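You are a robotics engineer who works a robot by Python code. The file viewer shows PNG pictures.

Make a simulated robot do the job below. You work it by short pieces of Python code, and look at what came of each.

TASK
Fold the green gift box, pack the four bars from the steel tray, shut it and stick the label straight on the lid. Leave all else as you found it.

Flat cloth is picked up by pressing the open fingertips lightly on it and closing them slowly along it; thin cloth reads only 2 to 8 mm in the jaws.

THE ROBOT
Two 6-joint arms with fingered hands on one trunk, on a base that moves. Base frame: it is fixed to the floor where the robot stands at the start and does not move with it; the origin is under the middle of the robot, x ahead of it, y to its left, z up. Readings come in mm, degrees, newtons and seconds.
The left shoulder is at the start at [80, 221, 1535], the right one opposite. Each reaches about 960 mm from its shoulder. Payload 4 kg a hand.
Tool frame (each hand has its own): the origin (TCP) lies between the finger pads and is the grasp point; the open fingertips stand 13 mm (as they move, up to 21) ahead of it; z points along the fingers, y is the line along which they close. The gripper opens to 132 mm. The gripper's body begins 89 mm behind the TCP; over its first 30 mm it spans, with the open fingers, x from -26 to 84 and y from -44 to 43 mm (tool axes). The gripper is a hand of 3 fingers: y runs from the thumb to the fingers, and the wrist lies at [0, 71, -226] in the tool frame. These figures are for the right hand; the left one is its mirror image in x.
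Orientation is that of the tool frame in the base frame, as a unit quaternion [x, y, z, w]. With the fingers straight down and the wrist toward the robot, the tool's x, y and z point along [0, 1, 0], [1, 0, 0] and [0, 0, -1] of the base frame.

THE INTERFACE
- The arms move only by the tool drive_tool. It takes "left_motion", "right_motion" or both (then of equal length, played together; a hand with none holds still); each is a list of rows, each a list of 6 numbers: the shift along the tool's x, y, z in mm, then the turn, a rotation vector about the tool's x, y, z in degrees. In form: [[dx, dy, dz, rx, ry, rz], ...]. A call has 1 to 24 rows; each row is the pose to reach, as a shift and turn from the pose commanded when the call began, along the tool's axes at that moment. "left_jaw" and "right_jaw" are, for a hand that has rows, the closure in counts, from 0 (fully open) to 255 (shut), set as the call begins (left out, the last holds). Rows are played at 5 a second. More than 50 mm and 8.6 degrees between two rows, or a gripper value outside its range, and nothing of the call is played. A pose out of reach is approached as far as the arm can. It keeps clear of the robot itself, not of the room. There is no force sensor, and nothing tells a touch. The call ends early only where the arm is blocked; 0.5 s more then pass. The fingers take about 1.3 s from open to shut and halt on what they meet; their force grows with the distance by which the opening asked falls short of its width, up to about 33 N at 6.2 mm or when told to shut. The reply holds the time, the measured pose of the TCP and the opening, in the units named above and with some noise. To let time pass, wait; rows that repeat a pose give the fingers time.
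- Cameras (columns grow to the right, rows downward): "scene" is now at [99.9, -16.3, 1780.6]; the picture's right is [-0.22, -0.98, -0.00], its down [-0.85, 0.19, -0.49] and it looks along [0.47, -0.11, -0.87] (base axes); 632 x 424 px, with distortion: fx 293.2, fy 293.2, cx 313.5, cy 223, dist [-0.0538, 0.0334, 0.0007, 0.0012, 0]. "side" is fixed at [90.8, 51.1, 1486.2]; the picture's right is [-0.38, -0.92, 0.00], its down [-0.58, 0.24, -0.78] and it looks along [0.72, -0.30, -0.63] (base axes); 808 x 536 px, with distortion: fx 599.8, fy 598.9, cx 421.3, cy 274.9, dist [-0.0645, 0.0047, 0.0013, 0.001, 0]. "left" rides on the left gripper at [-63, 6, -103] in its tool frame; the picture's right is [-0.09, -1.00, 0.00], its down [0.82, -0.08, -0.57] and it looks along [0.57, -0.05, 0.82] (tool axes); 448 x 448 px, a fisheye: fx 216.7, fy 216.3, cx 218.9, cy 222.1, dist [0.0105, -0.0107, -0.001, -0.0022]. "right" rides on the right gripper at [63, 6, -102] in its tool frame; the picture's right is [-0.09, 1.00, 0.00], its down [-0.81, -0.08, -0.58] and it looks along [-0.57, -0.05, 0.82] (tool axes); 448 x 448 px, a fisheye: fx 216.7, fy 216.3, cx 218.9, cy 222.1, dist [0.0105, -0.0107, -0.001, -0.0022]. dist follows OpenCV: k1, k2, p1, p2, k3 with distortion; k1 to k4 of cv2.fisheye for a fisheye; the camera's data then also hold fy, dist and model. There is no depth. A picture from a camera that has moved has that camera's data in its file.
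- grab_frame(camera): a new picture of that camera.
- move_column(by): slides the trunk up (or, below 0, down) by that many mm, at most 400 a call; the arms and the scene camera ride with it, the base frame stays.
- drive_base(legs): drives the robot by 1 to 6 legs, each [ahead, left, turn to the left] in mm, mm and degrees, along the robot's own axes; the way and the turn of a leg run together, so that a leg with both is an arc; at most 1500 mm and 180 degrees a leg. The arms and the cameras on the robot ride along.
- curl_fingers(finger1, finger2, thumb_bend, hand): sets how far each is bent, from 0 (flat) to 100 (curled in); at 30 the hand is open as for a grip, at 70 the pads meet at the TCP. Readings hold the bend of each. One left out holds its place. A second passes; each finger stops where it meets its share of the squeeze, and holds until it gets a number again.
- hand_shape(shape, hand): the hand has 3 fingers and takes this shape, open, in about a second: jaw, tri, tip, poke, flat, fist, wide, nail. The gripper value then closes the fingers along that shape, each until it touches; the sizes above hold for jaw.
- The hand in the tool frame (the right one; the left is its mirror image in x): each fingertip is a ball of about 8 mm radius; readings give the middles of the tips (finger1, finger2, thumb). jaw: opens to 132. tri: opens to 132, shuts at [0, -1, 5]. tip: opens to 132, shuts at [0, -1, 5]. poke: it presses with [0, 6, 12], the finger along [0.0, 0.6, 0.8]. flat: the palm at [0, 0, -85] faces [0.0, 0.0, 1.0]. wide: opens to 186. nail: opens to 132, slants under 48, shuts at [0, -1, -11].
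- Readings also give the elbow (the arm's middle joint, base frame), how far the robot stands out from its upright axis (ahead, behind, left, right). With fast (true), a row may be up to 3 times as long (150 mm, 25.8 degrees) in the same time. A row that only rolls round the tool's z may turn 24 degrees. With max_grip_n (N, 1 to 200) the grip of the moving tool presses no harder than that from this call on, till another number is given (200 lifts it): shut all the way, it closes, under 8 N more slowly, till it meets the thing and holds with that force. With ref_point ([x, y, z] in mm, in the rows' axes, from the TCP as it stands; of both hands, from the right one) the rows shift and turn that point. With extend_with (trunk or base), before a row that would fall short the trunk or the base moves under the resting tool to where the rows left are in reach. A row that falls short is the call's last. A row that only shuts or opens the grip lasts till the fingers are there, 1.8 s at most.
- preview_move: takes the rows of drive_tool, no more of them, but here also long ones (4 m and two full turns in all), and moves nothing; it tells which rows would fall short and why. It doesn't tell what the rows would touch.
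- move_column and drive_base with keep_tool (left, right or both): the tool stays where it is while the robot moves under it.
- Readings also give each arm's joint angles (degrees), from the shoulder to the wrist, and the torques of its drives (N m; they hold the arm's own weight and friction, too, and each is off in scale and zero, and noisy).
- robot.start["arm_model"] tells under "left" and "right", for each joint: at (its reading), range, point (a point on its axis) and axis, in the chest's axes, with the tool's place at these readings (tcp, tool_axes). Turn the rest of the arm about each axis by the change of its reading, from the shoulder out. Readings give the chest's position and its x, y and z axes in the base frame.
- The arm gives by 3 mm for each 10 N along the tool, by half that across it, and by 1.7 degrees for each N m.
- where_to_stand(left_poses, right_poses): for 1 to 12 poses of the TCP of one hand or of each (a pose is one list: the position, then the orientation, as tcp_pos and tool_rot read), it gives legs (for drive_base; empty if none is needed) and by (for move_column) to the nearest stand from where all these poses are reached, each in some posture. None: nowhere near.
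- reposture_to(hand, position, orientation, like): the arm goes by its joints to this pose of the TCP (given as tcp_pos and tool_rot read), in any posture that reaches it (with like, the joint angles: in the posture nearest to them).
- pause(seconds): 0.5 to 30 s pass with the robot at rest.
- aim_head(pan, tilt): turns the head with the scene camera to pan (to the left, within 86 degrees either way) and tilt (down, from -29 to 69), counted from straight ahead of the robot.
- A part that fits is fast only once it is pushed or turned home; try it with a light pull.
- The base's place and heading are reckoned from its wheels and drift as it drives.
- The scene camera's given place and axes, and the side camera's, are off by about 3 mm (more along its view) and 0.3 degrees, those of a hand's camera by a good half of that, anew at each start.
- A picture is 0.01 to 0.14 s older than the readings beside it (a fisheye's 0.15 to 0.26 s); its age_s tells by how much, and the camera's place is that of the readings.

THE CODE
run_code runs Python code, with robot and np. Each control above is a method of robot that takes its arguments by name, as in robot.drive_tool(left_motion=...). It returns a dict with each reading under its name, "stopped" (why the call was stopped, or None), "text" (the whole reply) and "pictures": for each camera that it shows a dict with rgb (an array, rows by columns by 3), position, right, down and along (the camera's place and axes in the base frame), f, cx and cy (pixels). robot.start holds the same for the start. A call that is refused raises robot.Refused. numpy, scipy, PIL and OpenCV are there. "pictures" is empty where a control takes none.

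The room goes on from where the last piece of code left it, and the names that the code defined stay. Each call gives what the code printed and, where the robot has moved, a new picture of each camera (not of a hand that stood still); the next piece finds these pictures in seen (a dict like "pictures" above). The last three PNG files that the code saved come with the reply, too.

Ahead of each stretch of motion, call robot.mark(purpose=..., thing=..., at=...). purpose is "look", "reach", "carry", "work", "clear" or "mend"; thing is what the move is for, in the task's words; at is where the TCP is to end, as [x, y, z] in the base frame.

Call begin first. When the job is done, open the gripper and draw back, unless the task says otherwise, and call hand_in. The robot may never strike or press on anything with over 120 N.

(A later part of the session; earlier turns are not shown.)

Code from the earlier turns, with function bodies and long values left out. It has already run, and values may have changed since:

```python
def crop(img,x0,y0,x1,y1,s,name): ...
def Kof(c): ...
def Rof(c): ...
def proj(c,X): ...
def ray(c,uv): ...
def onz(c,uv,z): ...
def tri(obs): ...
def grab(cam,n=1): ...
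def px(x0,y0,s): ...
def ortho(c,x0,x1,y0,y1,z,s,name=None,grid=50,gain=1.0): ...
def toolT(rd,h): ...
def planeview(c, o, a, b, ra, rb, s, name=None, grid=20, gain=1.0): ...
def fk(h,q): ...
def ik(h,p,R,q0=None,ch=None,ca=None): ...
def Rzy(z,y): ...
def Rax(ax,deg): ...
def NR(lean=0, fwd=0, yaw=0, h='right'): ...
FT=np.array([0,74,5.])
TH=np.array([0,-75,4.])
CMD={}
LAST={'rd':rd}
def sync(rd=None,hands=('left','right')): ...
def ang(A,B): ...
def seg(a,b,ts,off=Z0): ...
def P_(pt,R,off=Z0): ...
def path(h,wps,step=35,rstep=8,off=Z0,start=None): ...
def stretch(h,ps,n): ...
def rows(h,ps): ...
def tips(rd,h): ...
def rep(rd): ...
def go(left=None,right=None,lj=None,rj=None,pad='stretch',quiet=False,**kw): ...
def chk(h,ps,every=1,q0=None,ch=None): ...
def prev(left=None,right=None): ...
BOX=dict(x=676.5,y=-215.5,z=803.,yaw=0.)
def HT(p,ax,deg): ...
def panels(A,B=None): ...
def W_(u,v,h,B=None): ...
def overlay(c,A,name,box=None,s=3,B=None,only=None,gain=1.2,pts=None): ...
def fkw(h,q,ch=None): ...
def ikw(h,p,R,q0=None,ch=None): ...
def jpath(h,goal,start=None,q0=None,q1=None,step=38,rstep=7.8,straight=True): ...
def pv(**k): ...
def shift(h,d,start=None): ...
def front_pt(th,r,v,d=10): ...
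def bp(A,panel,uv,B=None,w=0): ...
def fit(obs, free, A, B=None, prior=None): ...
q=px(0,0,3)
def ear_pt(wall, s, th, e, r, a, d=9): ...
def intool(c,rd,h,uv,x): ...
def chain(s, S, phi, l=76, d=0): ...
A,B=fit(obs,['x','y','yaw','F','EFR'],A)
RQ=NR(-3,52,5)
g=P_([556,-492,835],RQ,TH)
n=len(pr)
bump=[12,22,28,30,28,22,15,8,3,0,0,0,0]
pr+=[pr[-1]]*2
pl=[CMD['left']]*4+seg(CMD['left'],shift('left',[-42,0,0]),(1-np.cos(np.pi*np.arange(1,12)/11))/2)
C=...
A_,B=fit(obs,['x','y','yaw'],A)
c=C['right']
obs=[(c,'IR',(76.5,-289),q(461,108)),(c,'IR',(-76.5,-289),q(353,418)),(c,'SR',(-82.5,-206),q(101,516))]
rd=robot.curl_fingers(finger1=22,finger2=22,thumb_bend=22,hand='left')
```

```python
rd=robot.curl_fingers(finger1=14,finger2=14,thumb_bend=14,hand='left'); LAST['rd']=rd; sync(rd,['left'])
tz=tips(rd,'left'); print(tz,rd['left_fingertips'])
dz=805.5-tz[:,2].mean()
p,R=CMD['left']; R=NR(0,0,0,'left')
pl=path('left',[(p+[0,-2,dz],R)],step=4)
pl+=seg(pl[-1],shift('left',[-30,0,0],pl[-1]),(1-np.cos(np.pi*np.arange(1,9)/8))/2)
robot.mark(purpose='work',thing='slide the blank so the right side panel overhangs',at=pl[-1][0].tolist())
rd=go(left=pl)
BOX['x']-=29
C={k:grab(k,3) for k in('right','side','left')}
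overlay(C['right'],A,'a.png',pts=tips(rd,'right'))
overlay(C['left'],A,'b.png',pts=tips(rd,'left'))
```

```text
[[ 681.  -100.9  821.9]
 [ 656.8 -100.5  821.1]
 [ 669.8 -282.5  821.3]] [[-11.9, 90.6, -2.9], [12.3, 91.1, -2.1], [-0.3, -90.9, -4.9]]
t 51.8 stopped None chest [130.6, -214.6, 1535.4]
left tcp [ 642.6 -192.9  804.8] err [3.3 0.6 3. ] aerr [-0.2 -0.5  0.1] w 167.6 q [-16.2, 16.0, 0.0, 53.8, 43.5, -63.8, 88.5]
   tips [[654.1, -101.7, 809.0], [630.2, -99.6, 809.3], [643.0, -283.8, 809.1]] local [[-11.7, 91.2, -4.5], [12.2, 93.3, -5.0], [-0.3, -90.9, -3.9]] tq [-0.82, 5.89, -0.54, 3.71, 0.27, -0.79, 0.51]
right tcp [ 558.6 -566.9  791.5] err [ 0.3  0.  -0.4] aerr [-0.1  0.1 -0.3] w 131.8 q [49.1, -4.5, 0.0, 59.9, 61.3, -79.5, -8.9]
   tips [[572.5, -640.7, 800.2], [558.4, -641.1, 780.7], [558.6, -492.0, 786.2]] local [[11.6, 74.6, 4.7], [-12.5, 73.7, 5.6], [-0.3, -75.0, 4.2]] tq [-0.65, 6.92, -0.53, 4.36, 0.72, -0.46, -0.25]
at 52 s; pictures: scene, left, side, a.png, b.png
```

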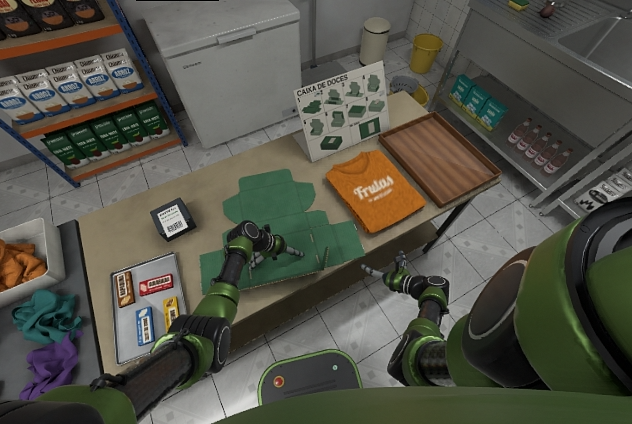

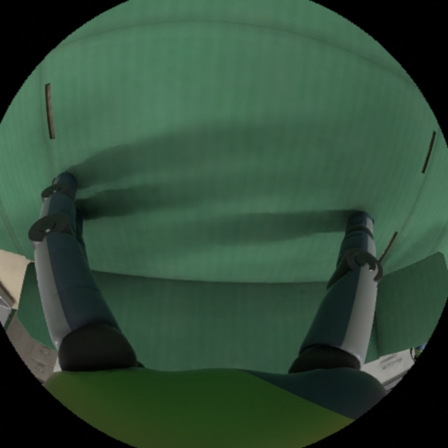

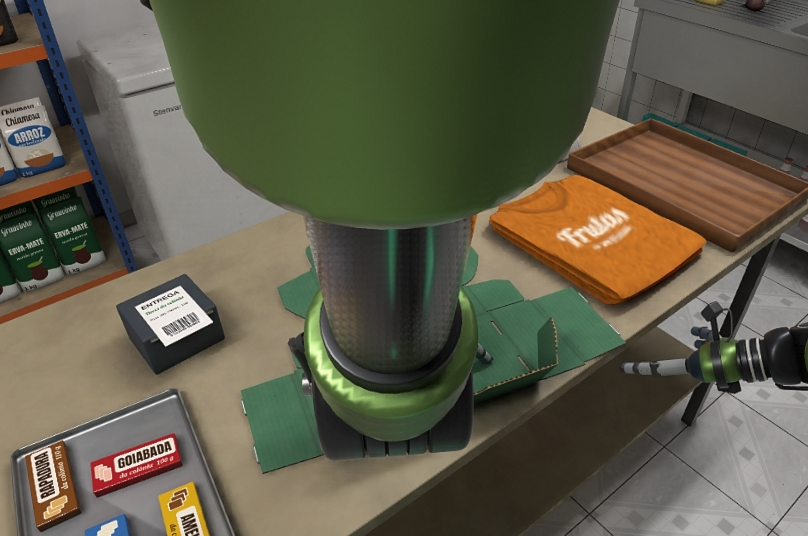

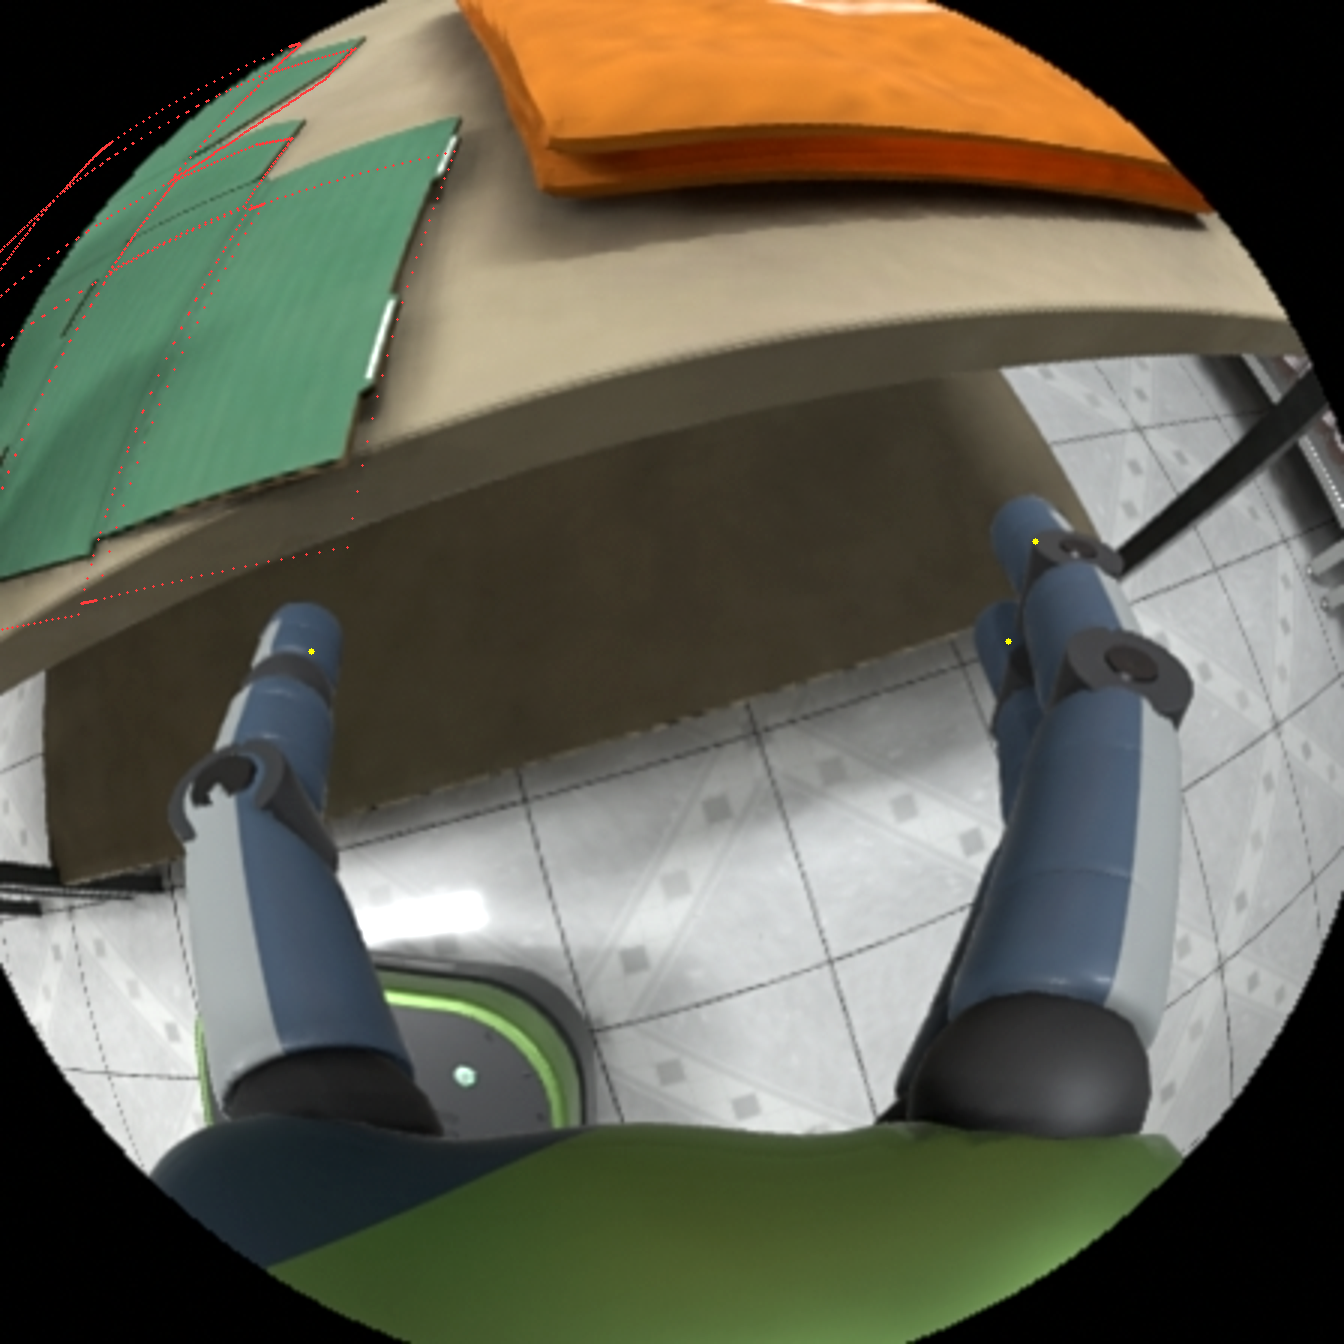

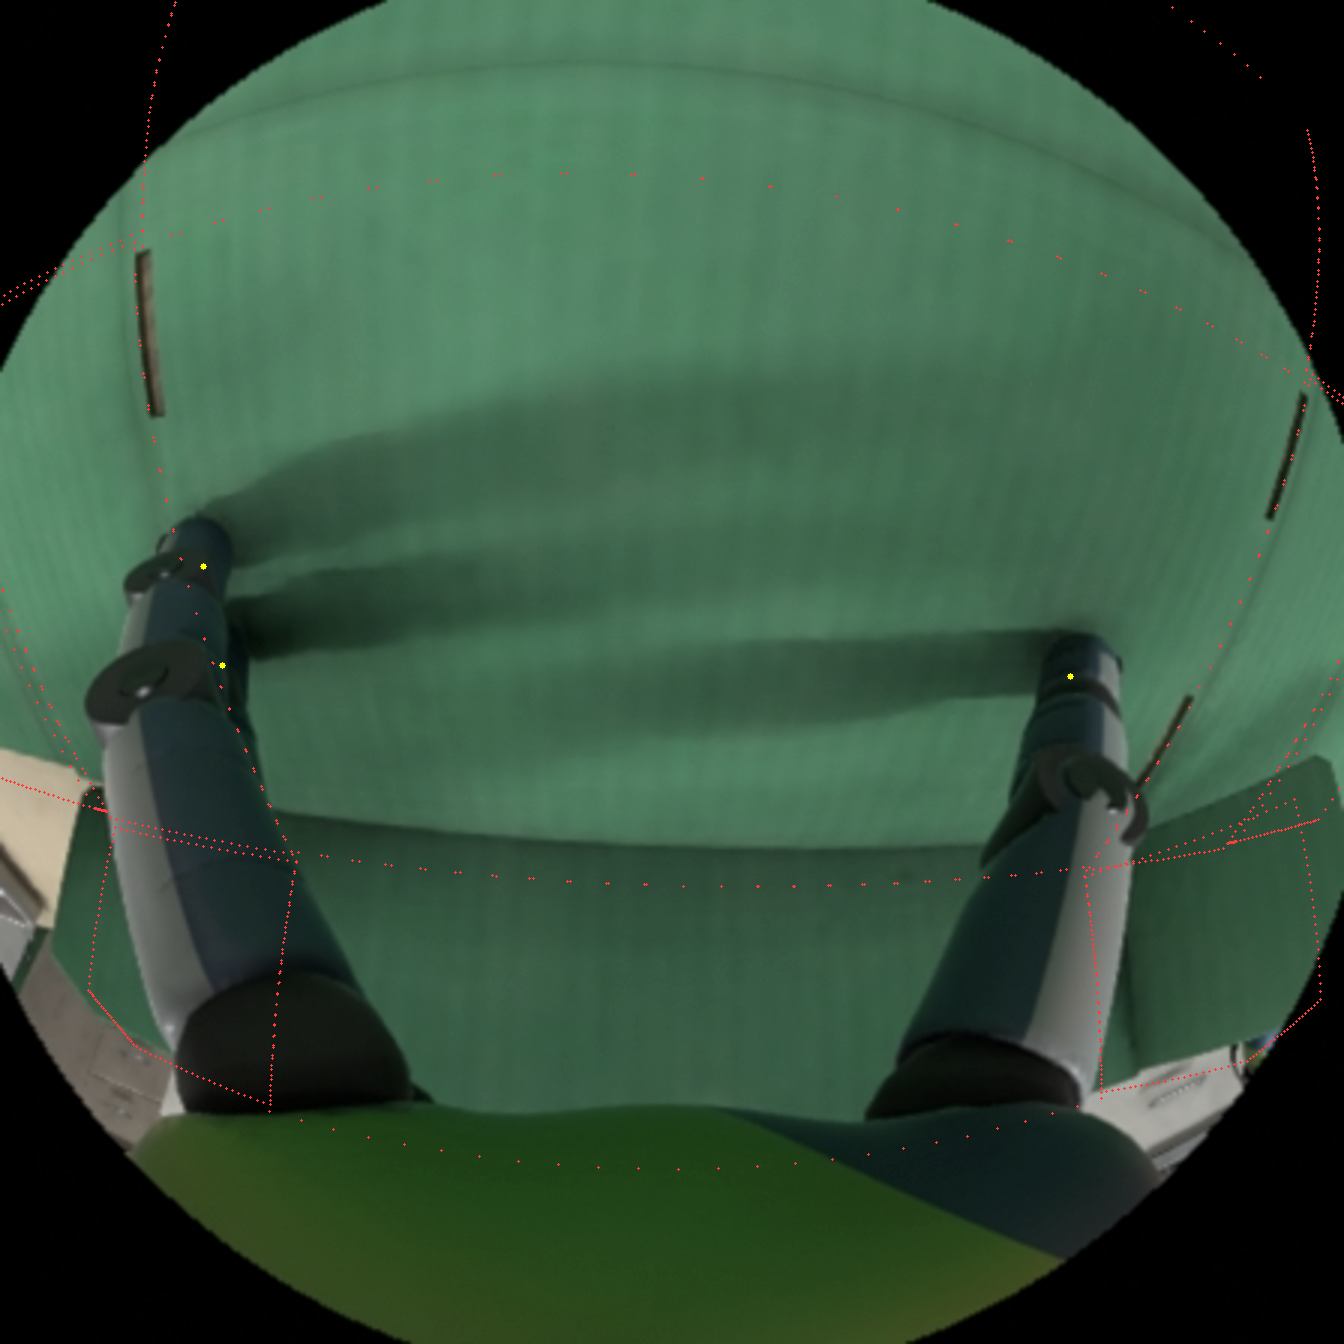

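```python
def wrench(h,qj,dt):
    p,R,pts=fkw(h,qj); J=[]
    for i in [0,1,3,4,5,6]:
        q2=np.array(qj,float); q2[i]+=.01; p2,R2,_=fkw(h,q2); J.append((p2-p)/np.radians(.01)/1000)
    return np.linalg.lstsq(np.array(J),-np.array(dt)[[0,1,3,4,5,6]],rcond=None)[0]
print('force on the left hand',wrench('left',rd['left_joint angles'],np.array(rd['left_joint torques'])-[1.31,11.0,-0.6,8.0,0.69,-0.16,0.23]))
pl=seg(CMD['left'],shift('left',[-42,0,0]),(1-np.cos(np.pi*np.arange(1,9)/8))/2)
if pv(left=pl):
    robot.mark(purpose='work',thing='slide the blank so the right side panel overhangs',at=pl[-1][0].tolist())
    rd=go(left=pl)
    BOX['x']+=20-14
    C={k:grab(k,3) for k in('right','side','left')}
    overlay(C['right'],A,'a.png',pts=tips(rd,'right'))
    overlay(C['left'],A,'b.png',pts=tips(rd,'left'))
```

```text
force on the left hand [ 1.2  4.  11.7]
every row is in reach
t 54.0 stopped None chest [130.6, -214.8, 1535.4]
left tcp [ 598.9 -193.4  805.3] err [1.6 0.1 3.5] aerr [-0.6 -0.2  0.1] w 174.4 q [-17.8, 8.3, 0.0, 64.2, 43.0, -64.8, 91.6]
   tips [[610.9, -94.7, 812.5], [586.4, -102.6, 810.3], [599.4, -284.3, 810.1]] local [[-12.2, 98.6, -8.1], [12.3, 90.8, -6.0], [-0.3, -90.9, -3.9]] tq [1.72, 5.09, -0.76, 3.35, -0.12, -0.94, 0.37]
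right tcp [ 558.8 -567.2  791.6] err [ 0.5 -0.3 -0.3] aerr [-0.1  0.1 -0.3] w 131.8 q [49.1, -4.4, 0.0, 60.0, 61.3, -79.5, -8.8]
   tips [[572.7, -641.0, 800.3], [558.6, -641.4, 780.8], [558.8, -492.3, 786.3]] local [[11.6, 74.6, 4.7], [-12.5, 73.7, 5.6], [-0.3, -75.0, 4.2]] tq [-0.65, 6.3, -0.59, 4.23, 0.72, -0.48, -0.24]
at 54 s; pictures: scene, left, side, a.png, b.png
```

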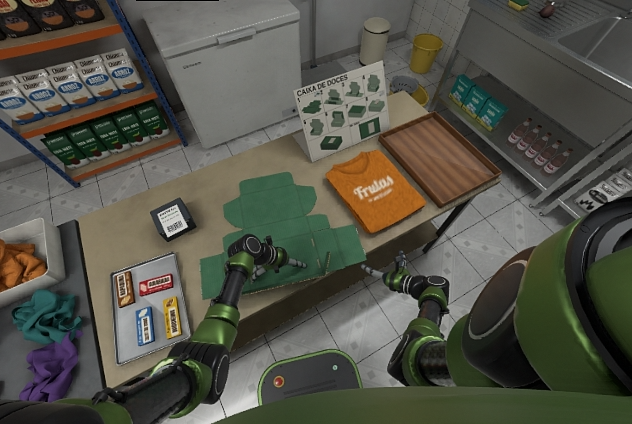

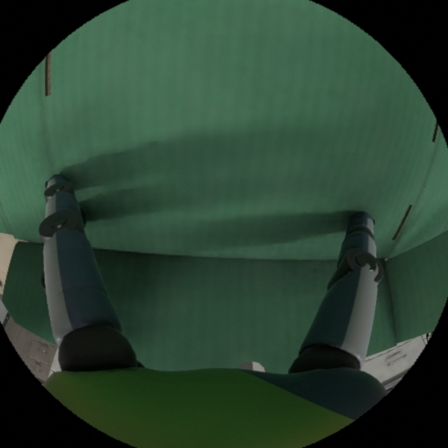

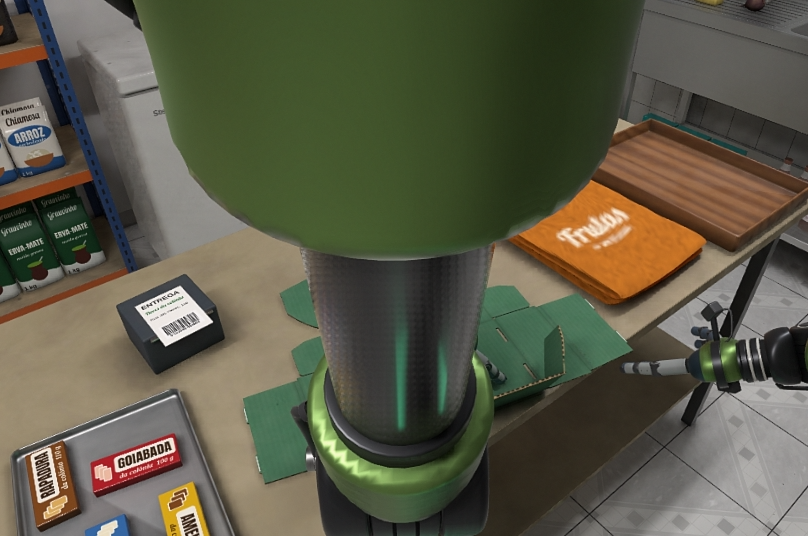

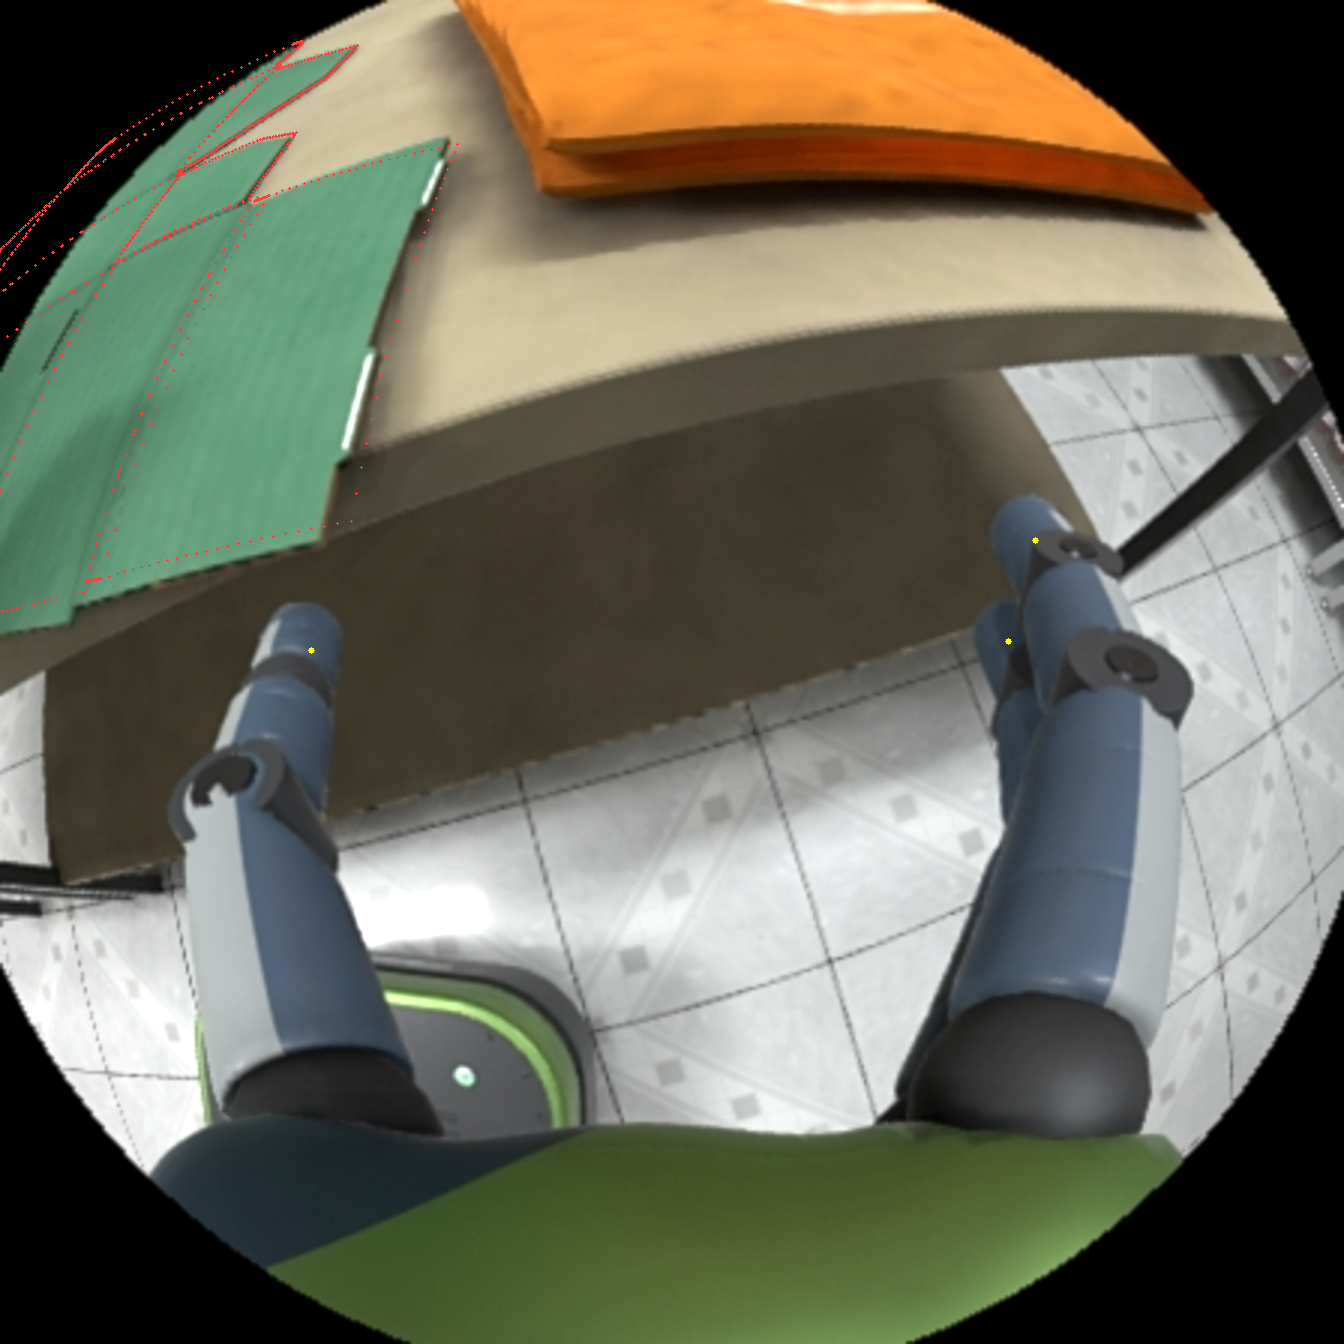

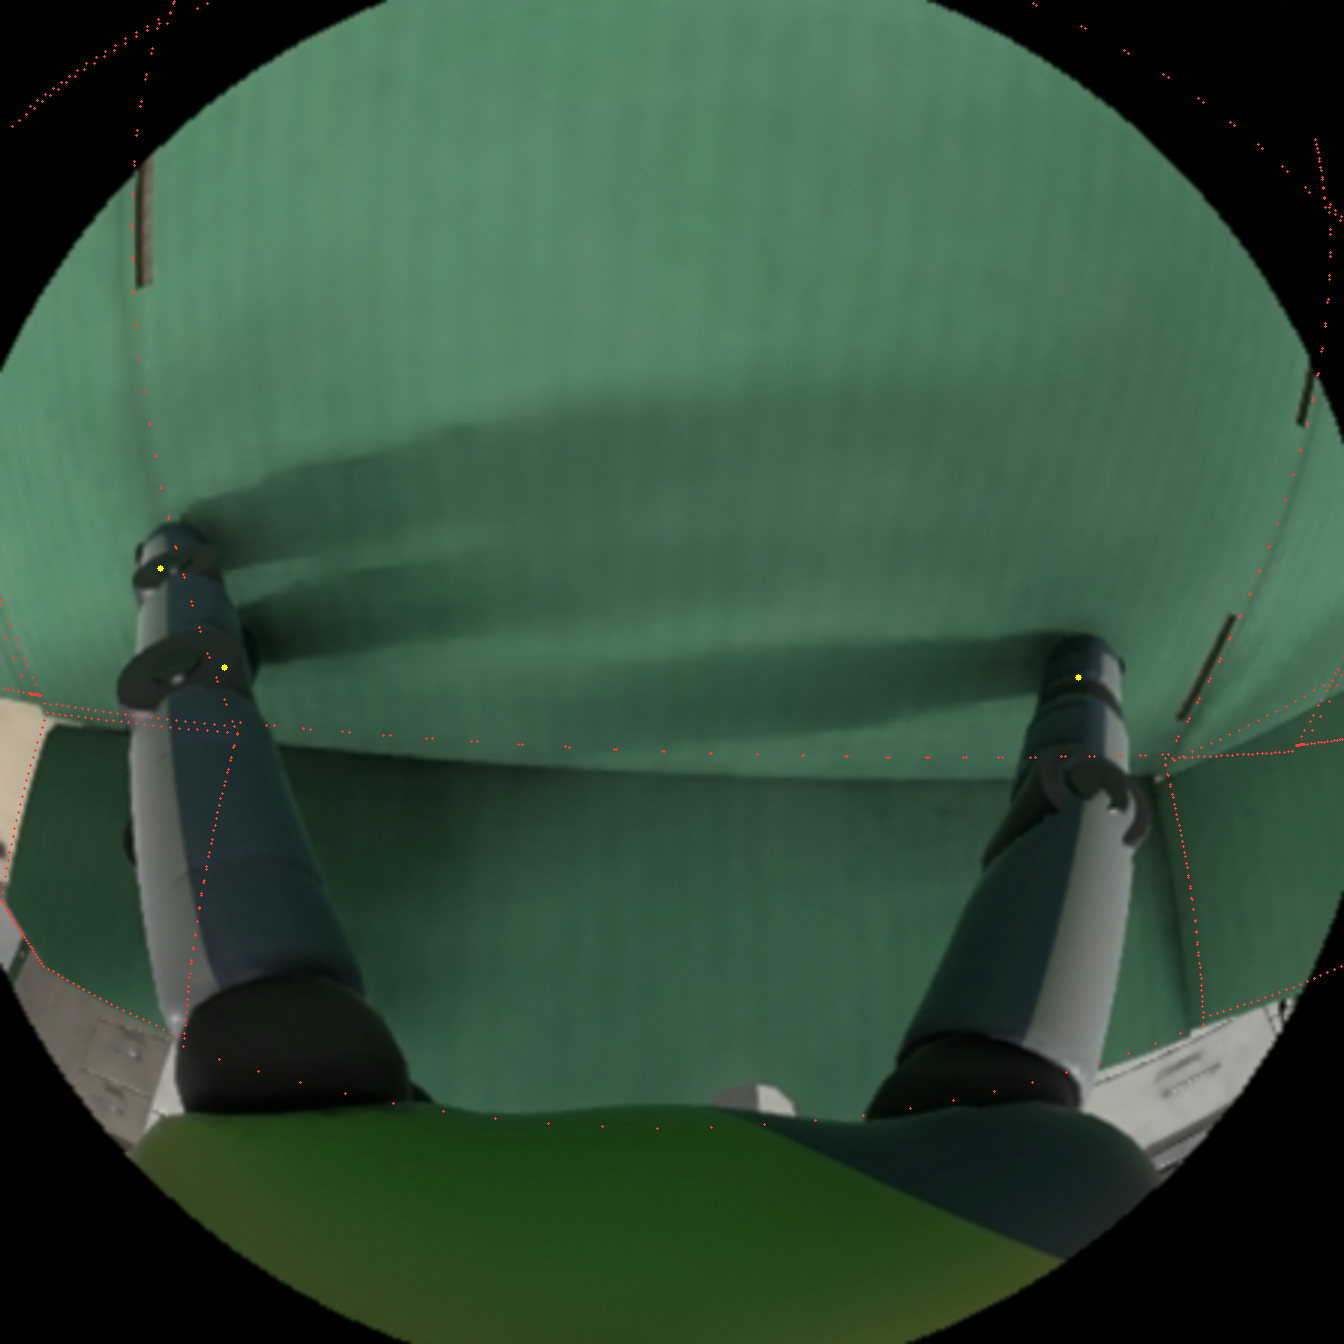

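```python
c=C['right']; cl=C['left']
obs=[(c,'IR',(76.5,-289),q(446,138)),(c,'IR',(-76.5,-289),q(320,541)),(c,'SR',(-82.5,-206),q(69,622)),(cl,'base',(26,120.5),q(144,287)),(cl,'base',(26,-120.5),q(1303,424)),(cl,'base',(-26,-120.5),q(1231,616)),(cl,'base',(-59,-120.5),q(1181,718))]
A_,B=fit(obs,['x','y','yaw'],A); BOX.update(B)
print('corner',W_(-76.5,-289,0),'table edge',onz(c,q(350,457),800),onz(c,q(500,405),800))
sync(LAST['rd'],['right'])
def side_pt(s,S,ph,l,d,u): v,h=chain(s,S,ph,l,d); return W_(u,v,h)
wp=[(*P_(side_pt(-1,0,0,58,19,-71),RQ,TH),10)]
for S,ph,d,u in [(5,6,18,-70),(12,13,17,-69),(20,20,16,-68),(30,26,14,-67),(41,31,12,-66),(53,37,10,-65),(64,43,9,-64),(75,50,9,-63)]:
    wp.append(P_(side_pt(-1,S,ph,58,d,u),RQ,TH))
pr=path('right',wp,step=24)
for p,R in pr: print(p+R@TH,end=' ')
if pv(right=pr):
    robot.mark(purpose='work',thing='crease the right side panel',at=pr[-1][0].tolist())
    rd=go(right=pr)
    C={k:grab(k,3) for k in('right','side','left')}
    overlay(C['right'],dict(A,SR=75,PR=25,IR=25),'a.png',pts=tips(rd,'right'))
    overlay(C['side'],dict(A,SR=75,PR=25,IR=25),'b.png',(440,160,720,440),4)
```

```text
{'x': 642.0, 'y': -213.9, 'yaw': 1.6} rms 1.89 max 5.2
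corner [ 573.7 -505.   802. ] table edge [ 597.5 -501.9  800. ] [ 606.6 -535.   800. ]
[ 565.5 -490.5  785.4] [ 572.1 -488.6  784.2] [ 578.7 -486.8  783. ] [ 579.8 -488.8  803.3] [ 580.3 -487.6  816.7] [ 580.7 -486.4  830. ] [ 581.1 -482.1  843.9] [ 581.5 -477.7  857.9] [ 581.7 -469.   872.5] [ 582.  -460.2  887. ] [ 582.1 -447.7  899.4] [ 582.3 -435.3  911.8] [ 582.3 -418.7  921.2] [ 582.3 -402.1  930.5] [ 582.3 -385.5  934.8] [ 582.4 -369.   939. ] [ 582.4 -352.1  938.9] [ 582.4 -335.3  938.8] right hand would fall short: row 16, 17, 18 (row 16: the arm would meet the robot's body; short by 4.0 mm and 0.0 degrees; another posture of the arm reaches the last pose; with extend_with the robot looks for a place from which the rows are in reach)
at 54 s; pictures: scene, side
```

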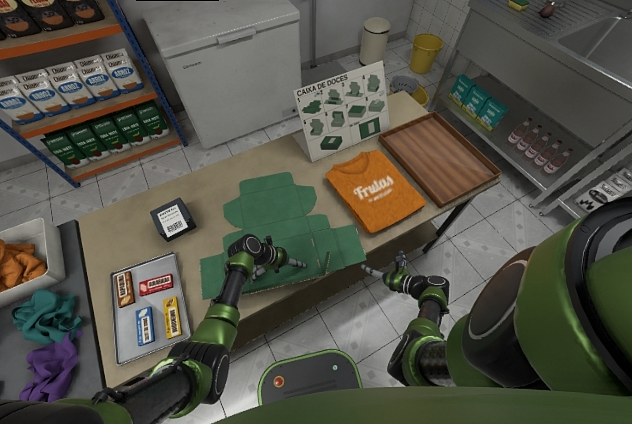

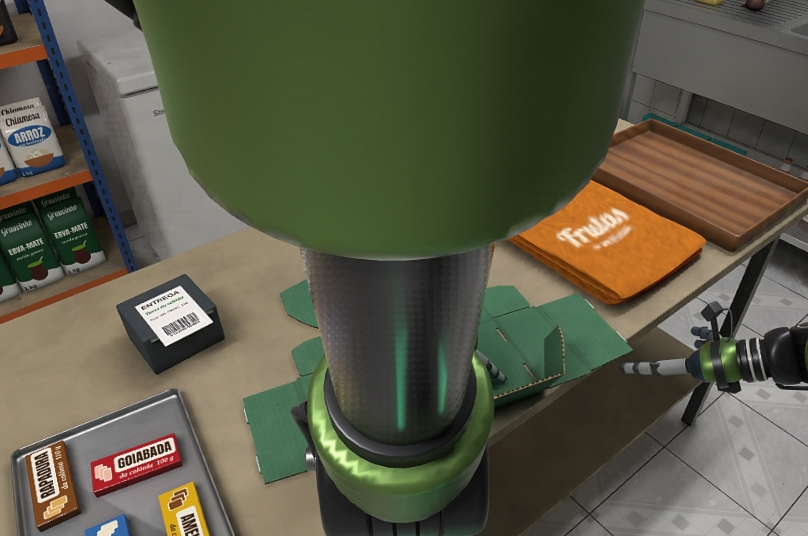

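```python
wp=[(*P_(side_pt(-1,0,0,58,19,-71),RQ,TH),10)]
for S,ph,d,u,fw in [(5,6,18,-70,52),(12,13,17,-69,52),(20,20,16,-68,52),(30,26,14,-67,51),(41,31,12,-66,48),(53,37,10,-65,44),(64,43,9,-64,39),(75,50,9,-63,34)]:
    wp.append(P_(side_pt(-1,S,ph,58,d,u),NR(-3,fw,5),TH))
pr=path('right',wp,step=24,off=TH)
if pv(right=pr):
    robot.mark(purpose='work',thing='crease the right side panel',at=pr[-1][0].tolist())
    rd=go(right=pr)
    C={k:grab(k,3) for k in('right','side','left')}
    overlay(C['right'],dict(A,SR=75,PR=25,IR=25),'a.png',pts=tips(rd,'right'))
    overlay(C['side'],dict(A,SR=75,PR=25,IR=25),'b.png',(440,160,720,440),4)
```

```text
every row is in reach
t 58.3 stopped None chest [131.3, -215.7, 1534.8]
left tcp [ 598.5 -192.7  804.4] err [1.2 0.8 2.6] aerr [-0.5 -0.1  0. ] w 171.8 q [-17.8, 8.3, 0.0, 64.2, 42.9, -64.8, 91.6]
   tips [[610.4, -98.5, 810.2], [586.2, -101.9, 809.6], [598.8, -283.6, 809.0]] local [[-11.9, 94.2, -6.5], [12.3, 90.8, -6.0], [-0.3, -90.9, -3.9]] tq [1.0, 5.57, -0.58, 3.79, -0.1, -0.63, 0.34]
right tcp [ 583.  -409.9  947.9] err [-1.5  0.2  2.5] aerr [-0.2  0.1  0. ] w 131.2 q [9.3, -19.1, 0.0, 110.3, 45.9, -74.5, 57.6]
   tips [[599.6, -483.4, 954.0], [580.1, -484.4, 939.8], [580.7, -335.2, 940.7]] local [[11.6, 74.6, 4.7], [-12.5, 73.7, 5.6], [-0.3, -75.0, 4.2]] tq [-1.61, 4.14, -0.85, 6.16, 0.91, 0.2, -0.15]
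at 58 s; pictures: scene, right, side, a.png, b.png
```

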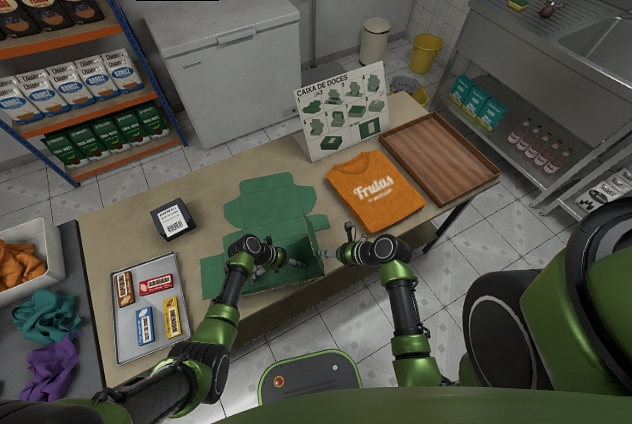

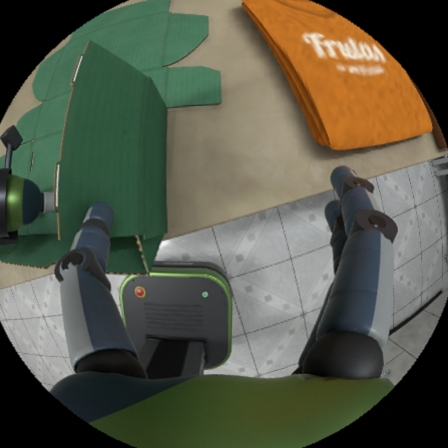

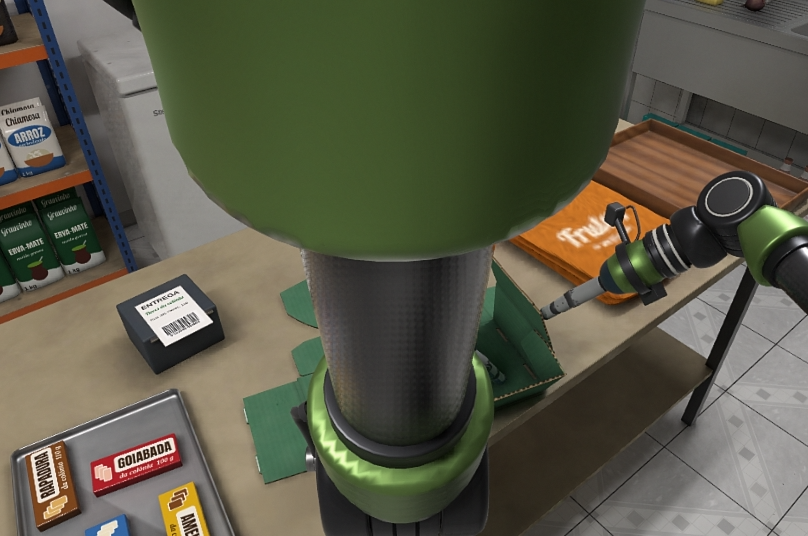

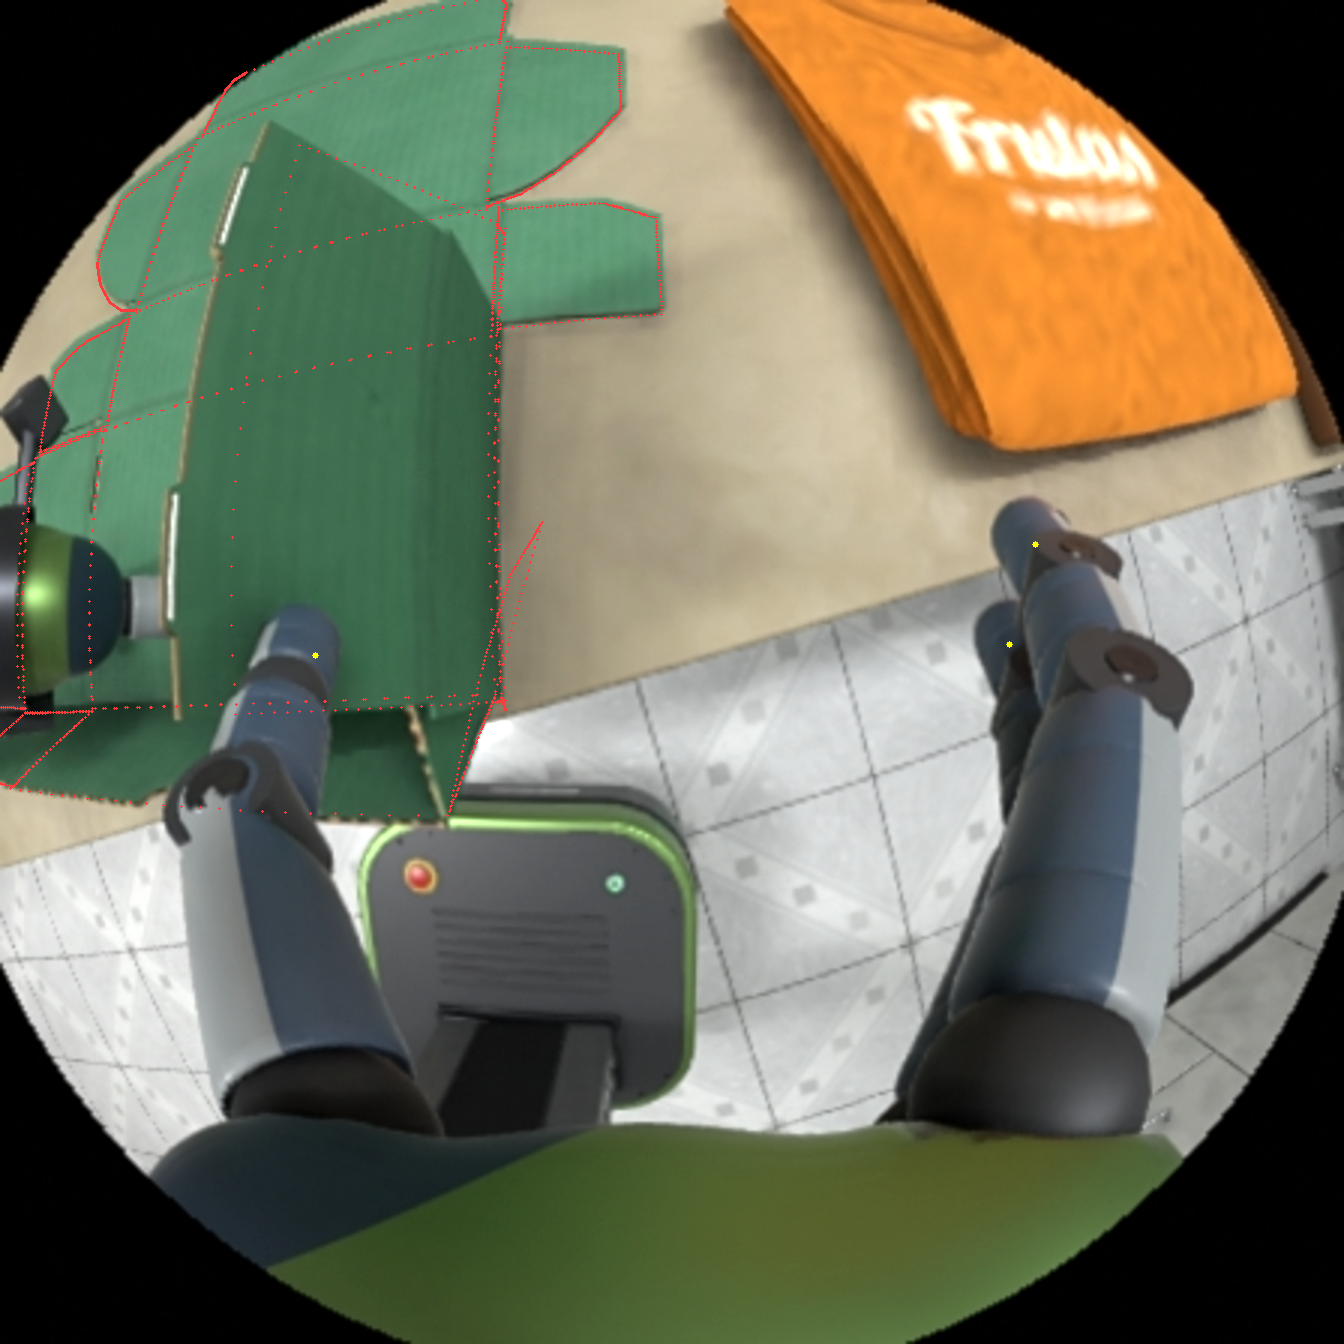

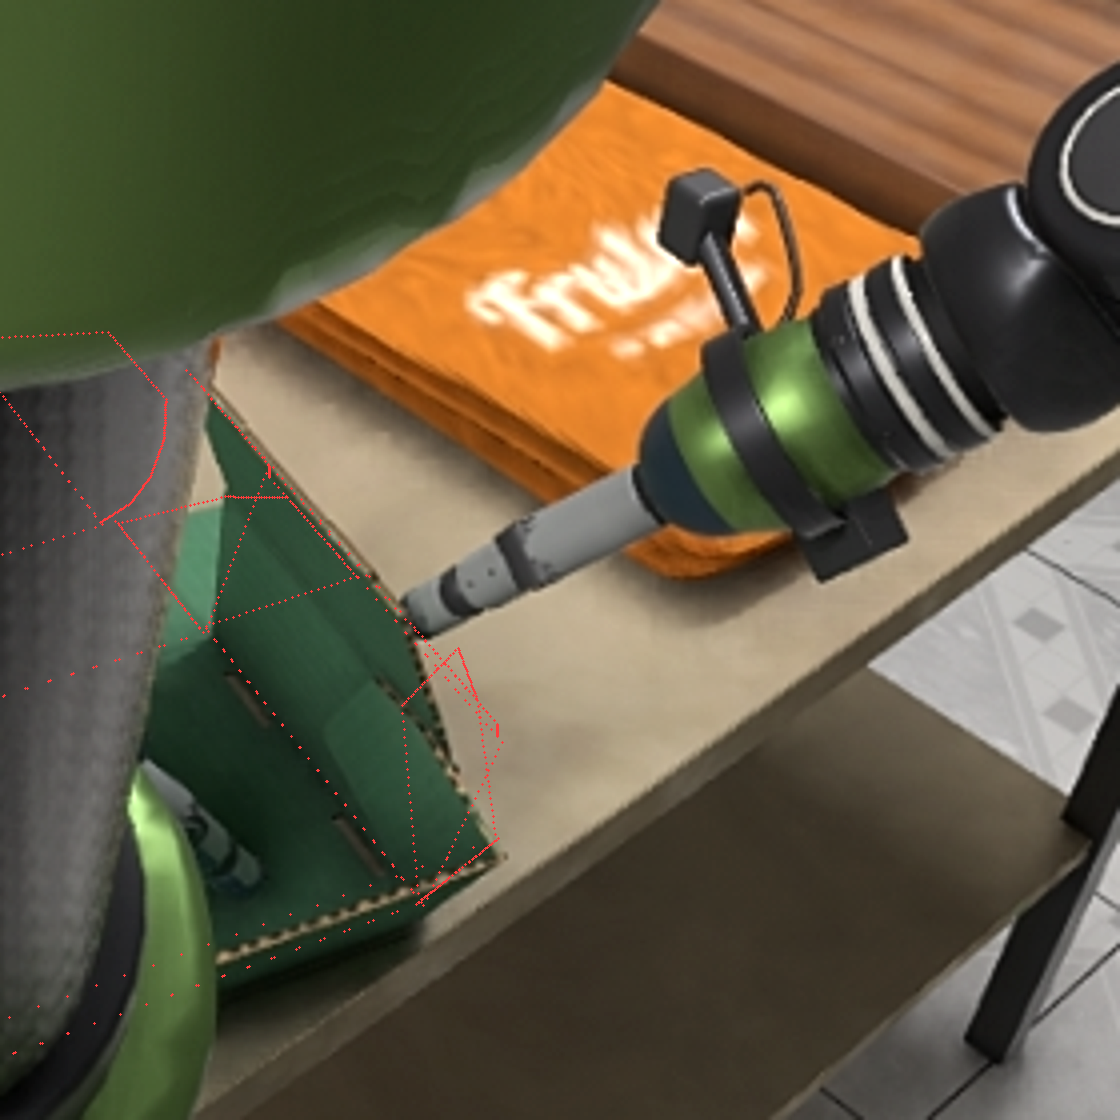

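```python
c=C['right']
obs=[(c,'IR',(76.5,-289),q(270,121)),(c,'IR',(-76.5,-289),q(178,719)),(c,'SR',(82.5,-206),q(452,232)),(c,'SR',(-82.5,-206),q(430,718)),(c,'F',(-160,-123.5),q(445,824)),(c,'EFR',((-158,-123.5),(-155,-176)),q(414,712))]
fit(obs,['SR','PR','IR','F','EFR'],dict(A,SR=85,PR=12,IR=12,EFR=90))
crop(c['rgb'],20,20,240,290,5,'a.png')
```

```text
{'SR': 90.3, 'PR': 19.3, 'IR': 0.3, 'F': 61.7, 'EFR': 94.3} rms 1.17 max 2.5
at 58 s; pictures: a.png
```

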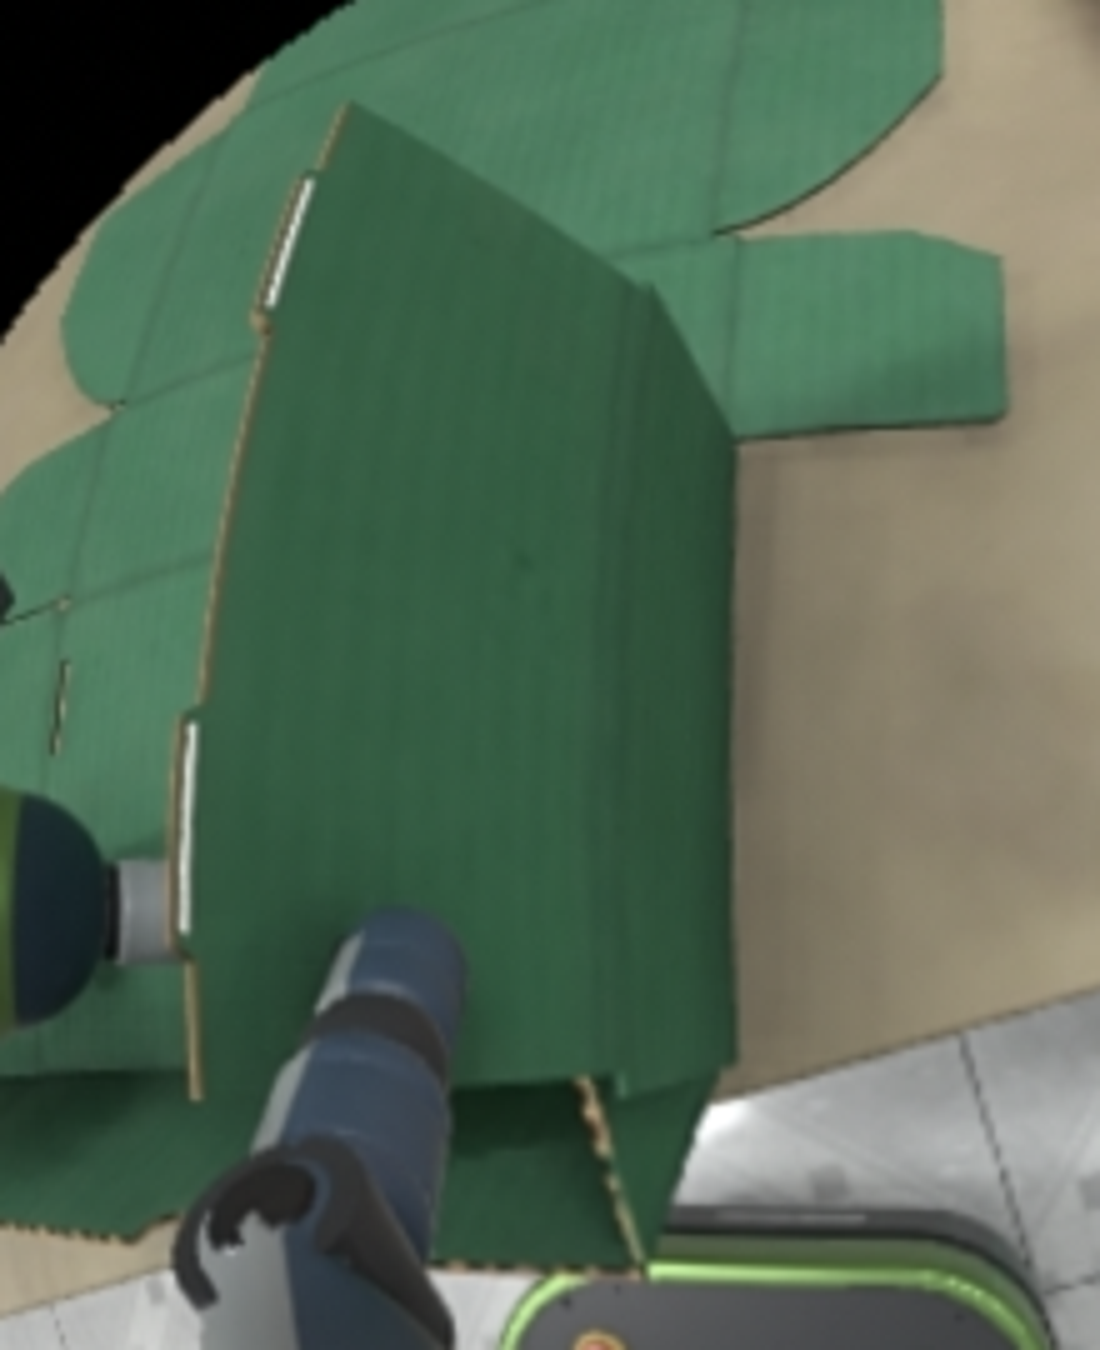

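```python
wp=[P_(side_pt(-1,91,ph,58,9,-62),NR(-3,fw,5),TH) for ph,fw in[(35,31),(50,27),(63,24),(75,22)]]
pr=path('right',wp,step=17,off=TH)
if pv(right=pr):
    robot.mark(purpose='work',thing='crease the double fold of the right side wall',at=pr[-1][0].tolist())
    rd=go(right=pr)
    C={k:grab(k,3) for k in('right','side','left')}
    overlay(C['right'],dict(A,SR=90,PR=37,IR=38,F=75,EFR=94),'a.png',pts=tips(rd,'right'))
    crop(C['side']['rgb'],470,260,610,420,7,'b.png')
    crop(C['left']['rgb'],248,100,448,400,4,'c.png')
```

```text
every row is in reach
t 60.2 stopped None chest [131.4, -215.5, 1534.8]
left tcp [ 598.3 -192.5  804.2] err [1.  1.  2.4] aerr [-0.6 -0.1  0. ] w 174.1 q [-17.7, 8.3, 0.0, 64.2, 43.0, -64.8, 91.6]
   tips [[610.4, -95.2, 811.3], [586.0, -101.6, 809.3], [598.6, -283.4, 809.0]] local [[-12.1, 97.2, -8.0], [12.3, 90.8, -6.0], [-0.3, -90.9, -3.9]] tq [1.59, 5.85, -0.65, 3.97, -0.08, -0.63, 0.26]
right tcp [ 585.3 -356.2  921.2] err [-0.1  0.3  3.6] aerr [ 0.2 -0.   0.2] w 131.3 q [-2.7, -13.0, 0.0, 104.6, 39.8, -75.6, 75.0]
   tips [[603.1, -429.7, 924.5], [581.1, -430.8, 914.6], [581.1, -279.5, 914.8]] local [[11.6, 74.6, 4.7], [-12.5, 73.7, 5.6], [0.0, -77.0, 3.2]] tq [-1.2, 5.14, -0.32, 4.77, 0.21, -0.09, -0.13]
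at 61 s; pictures: scene, right, side, a.png, b.png, c.png
```

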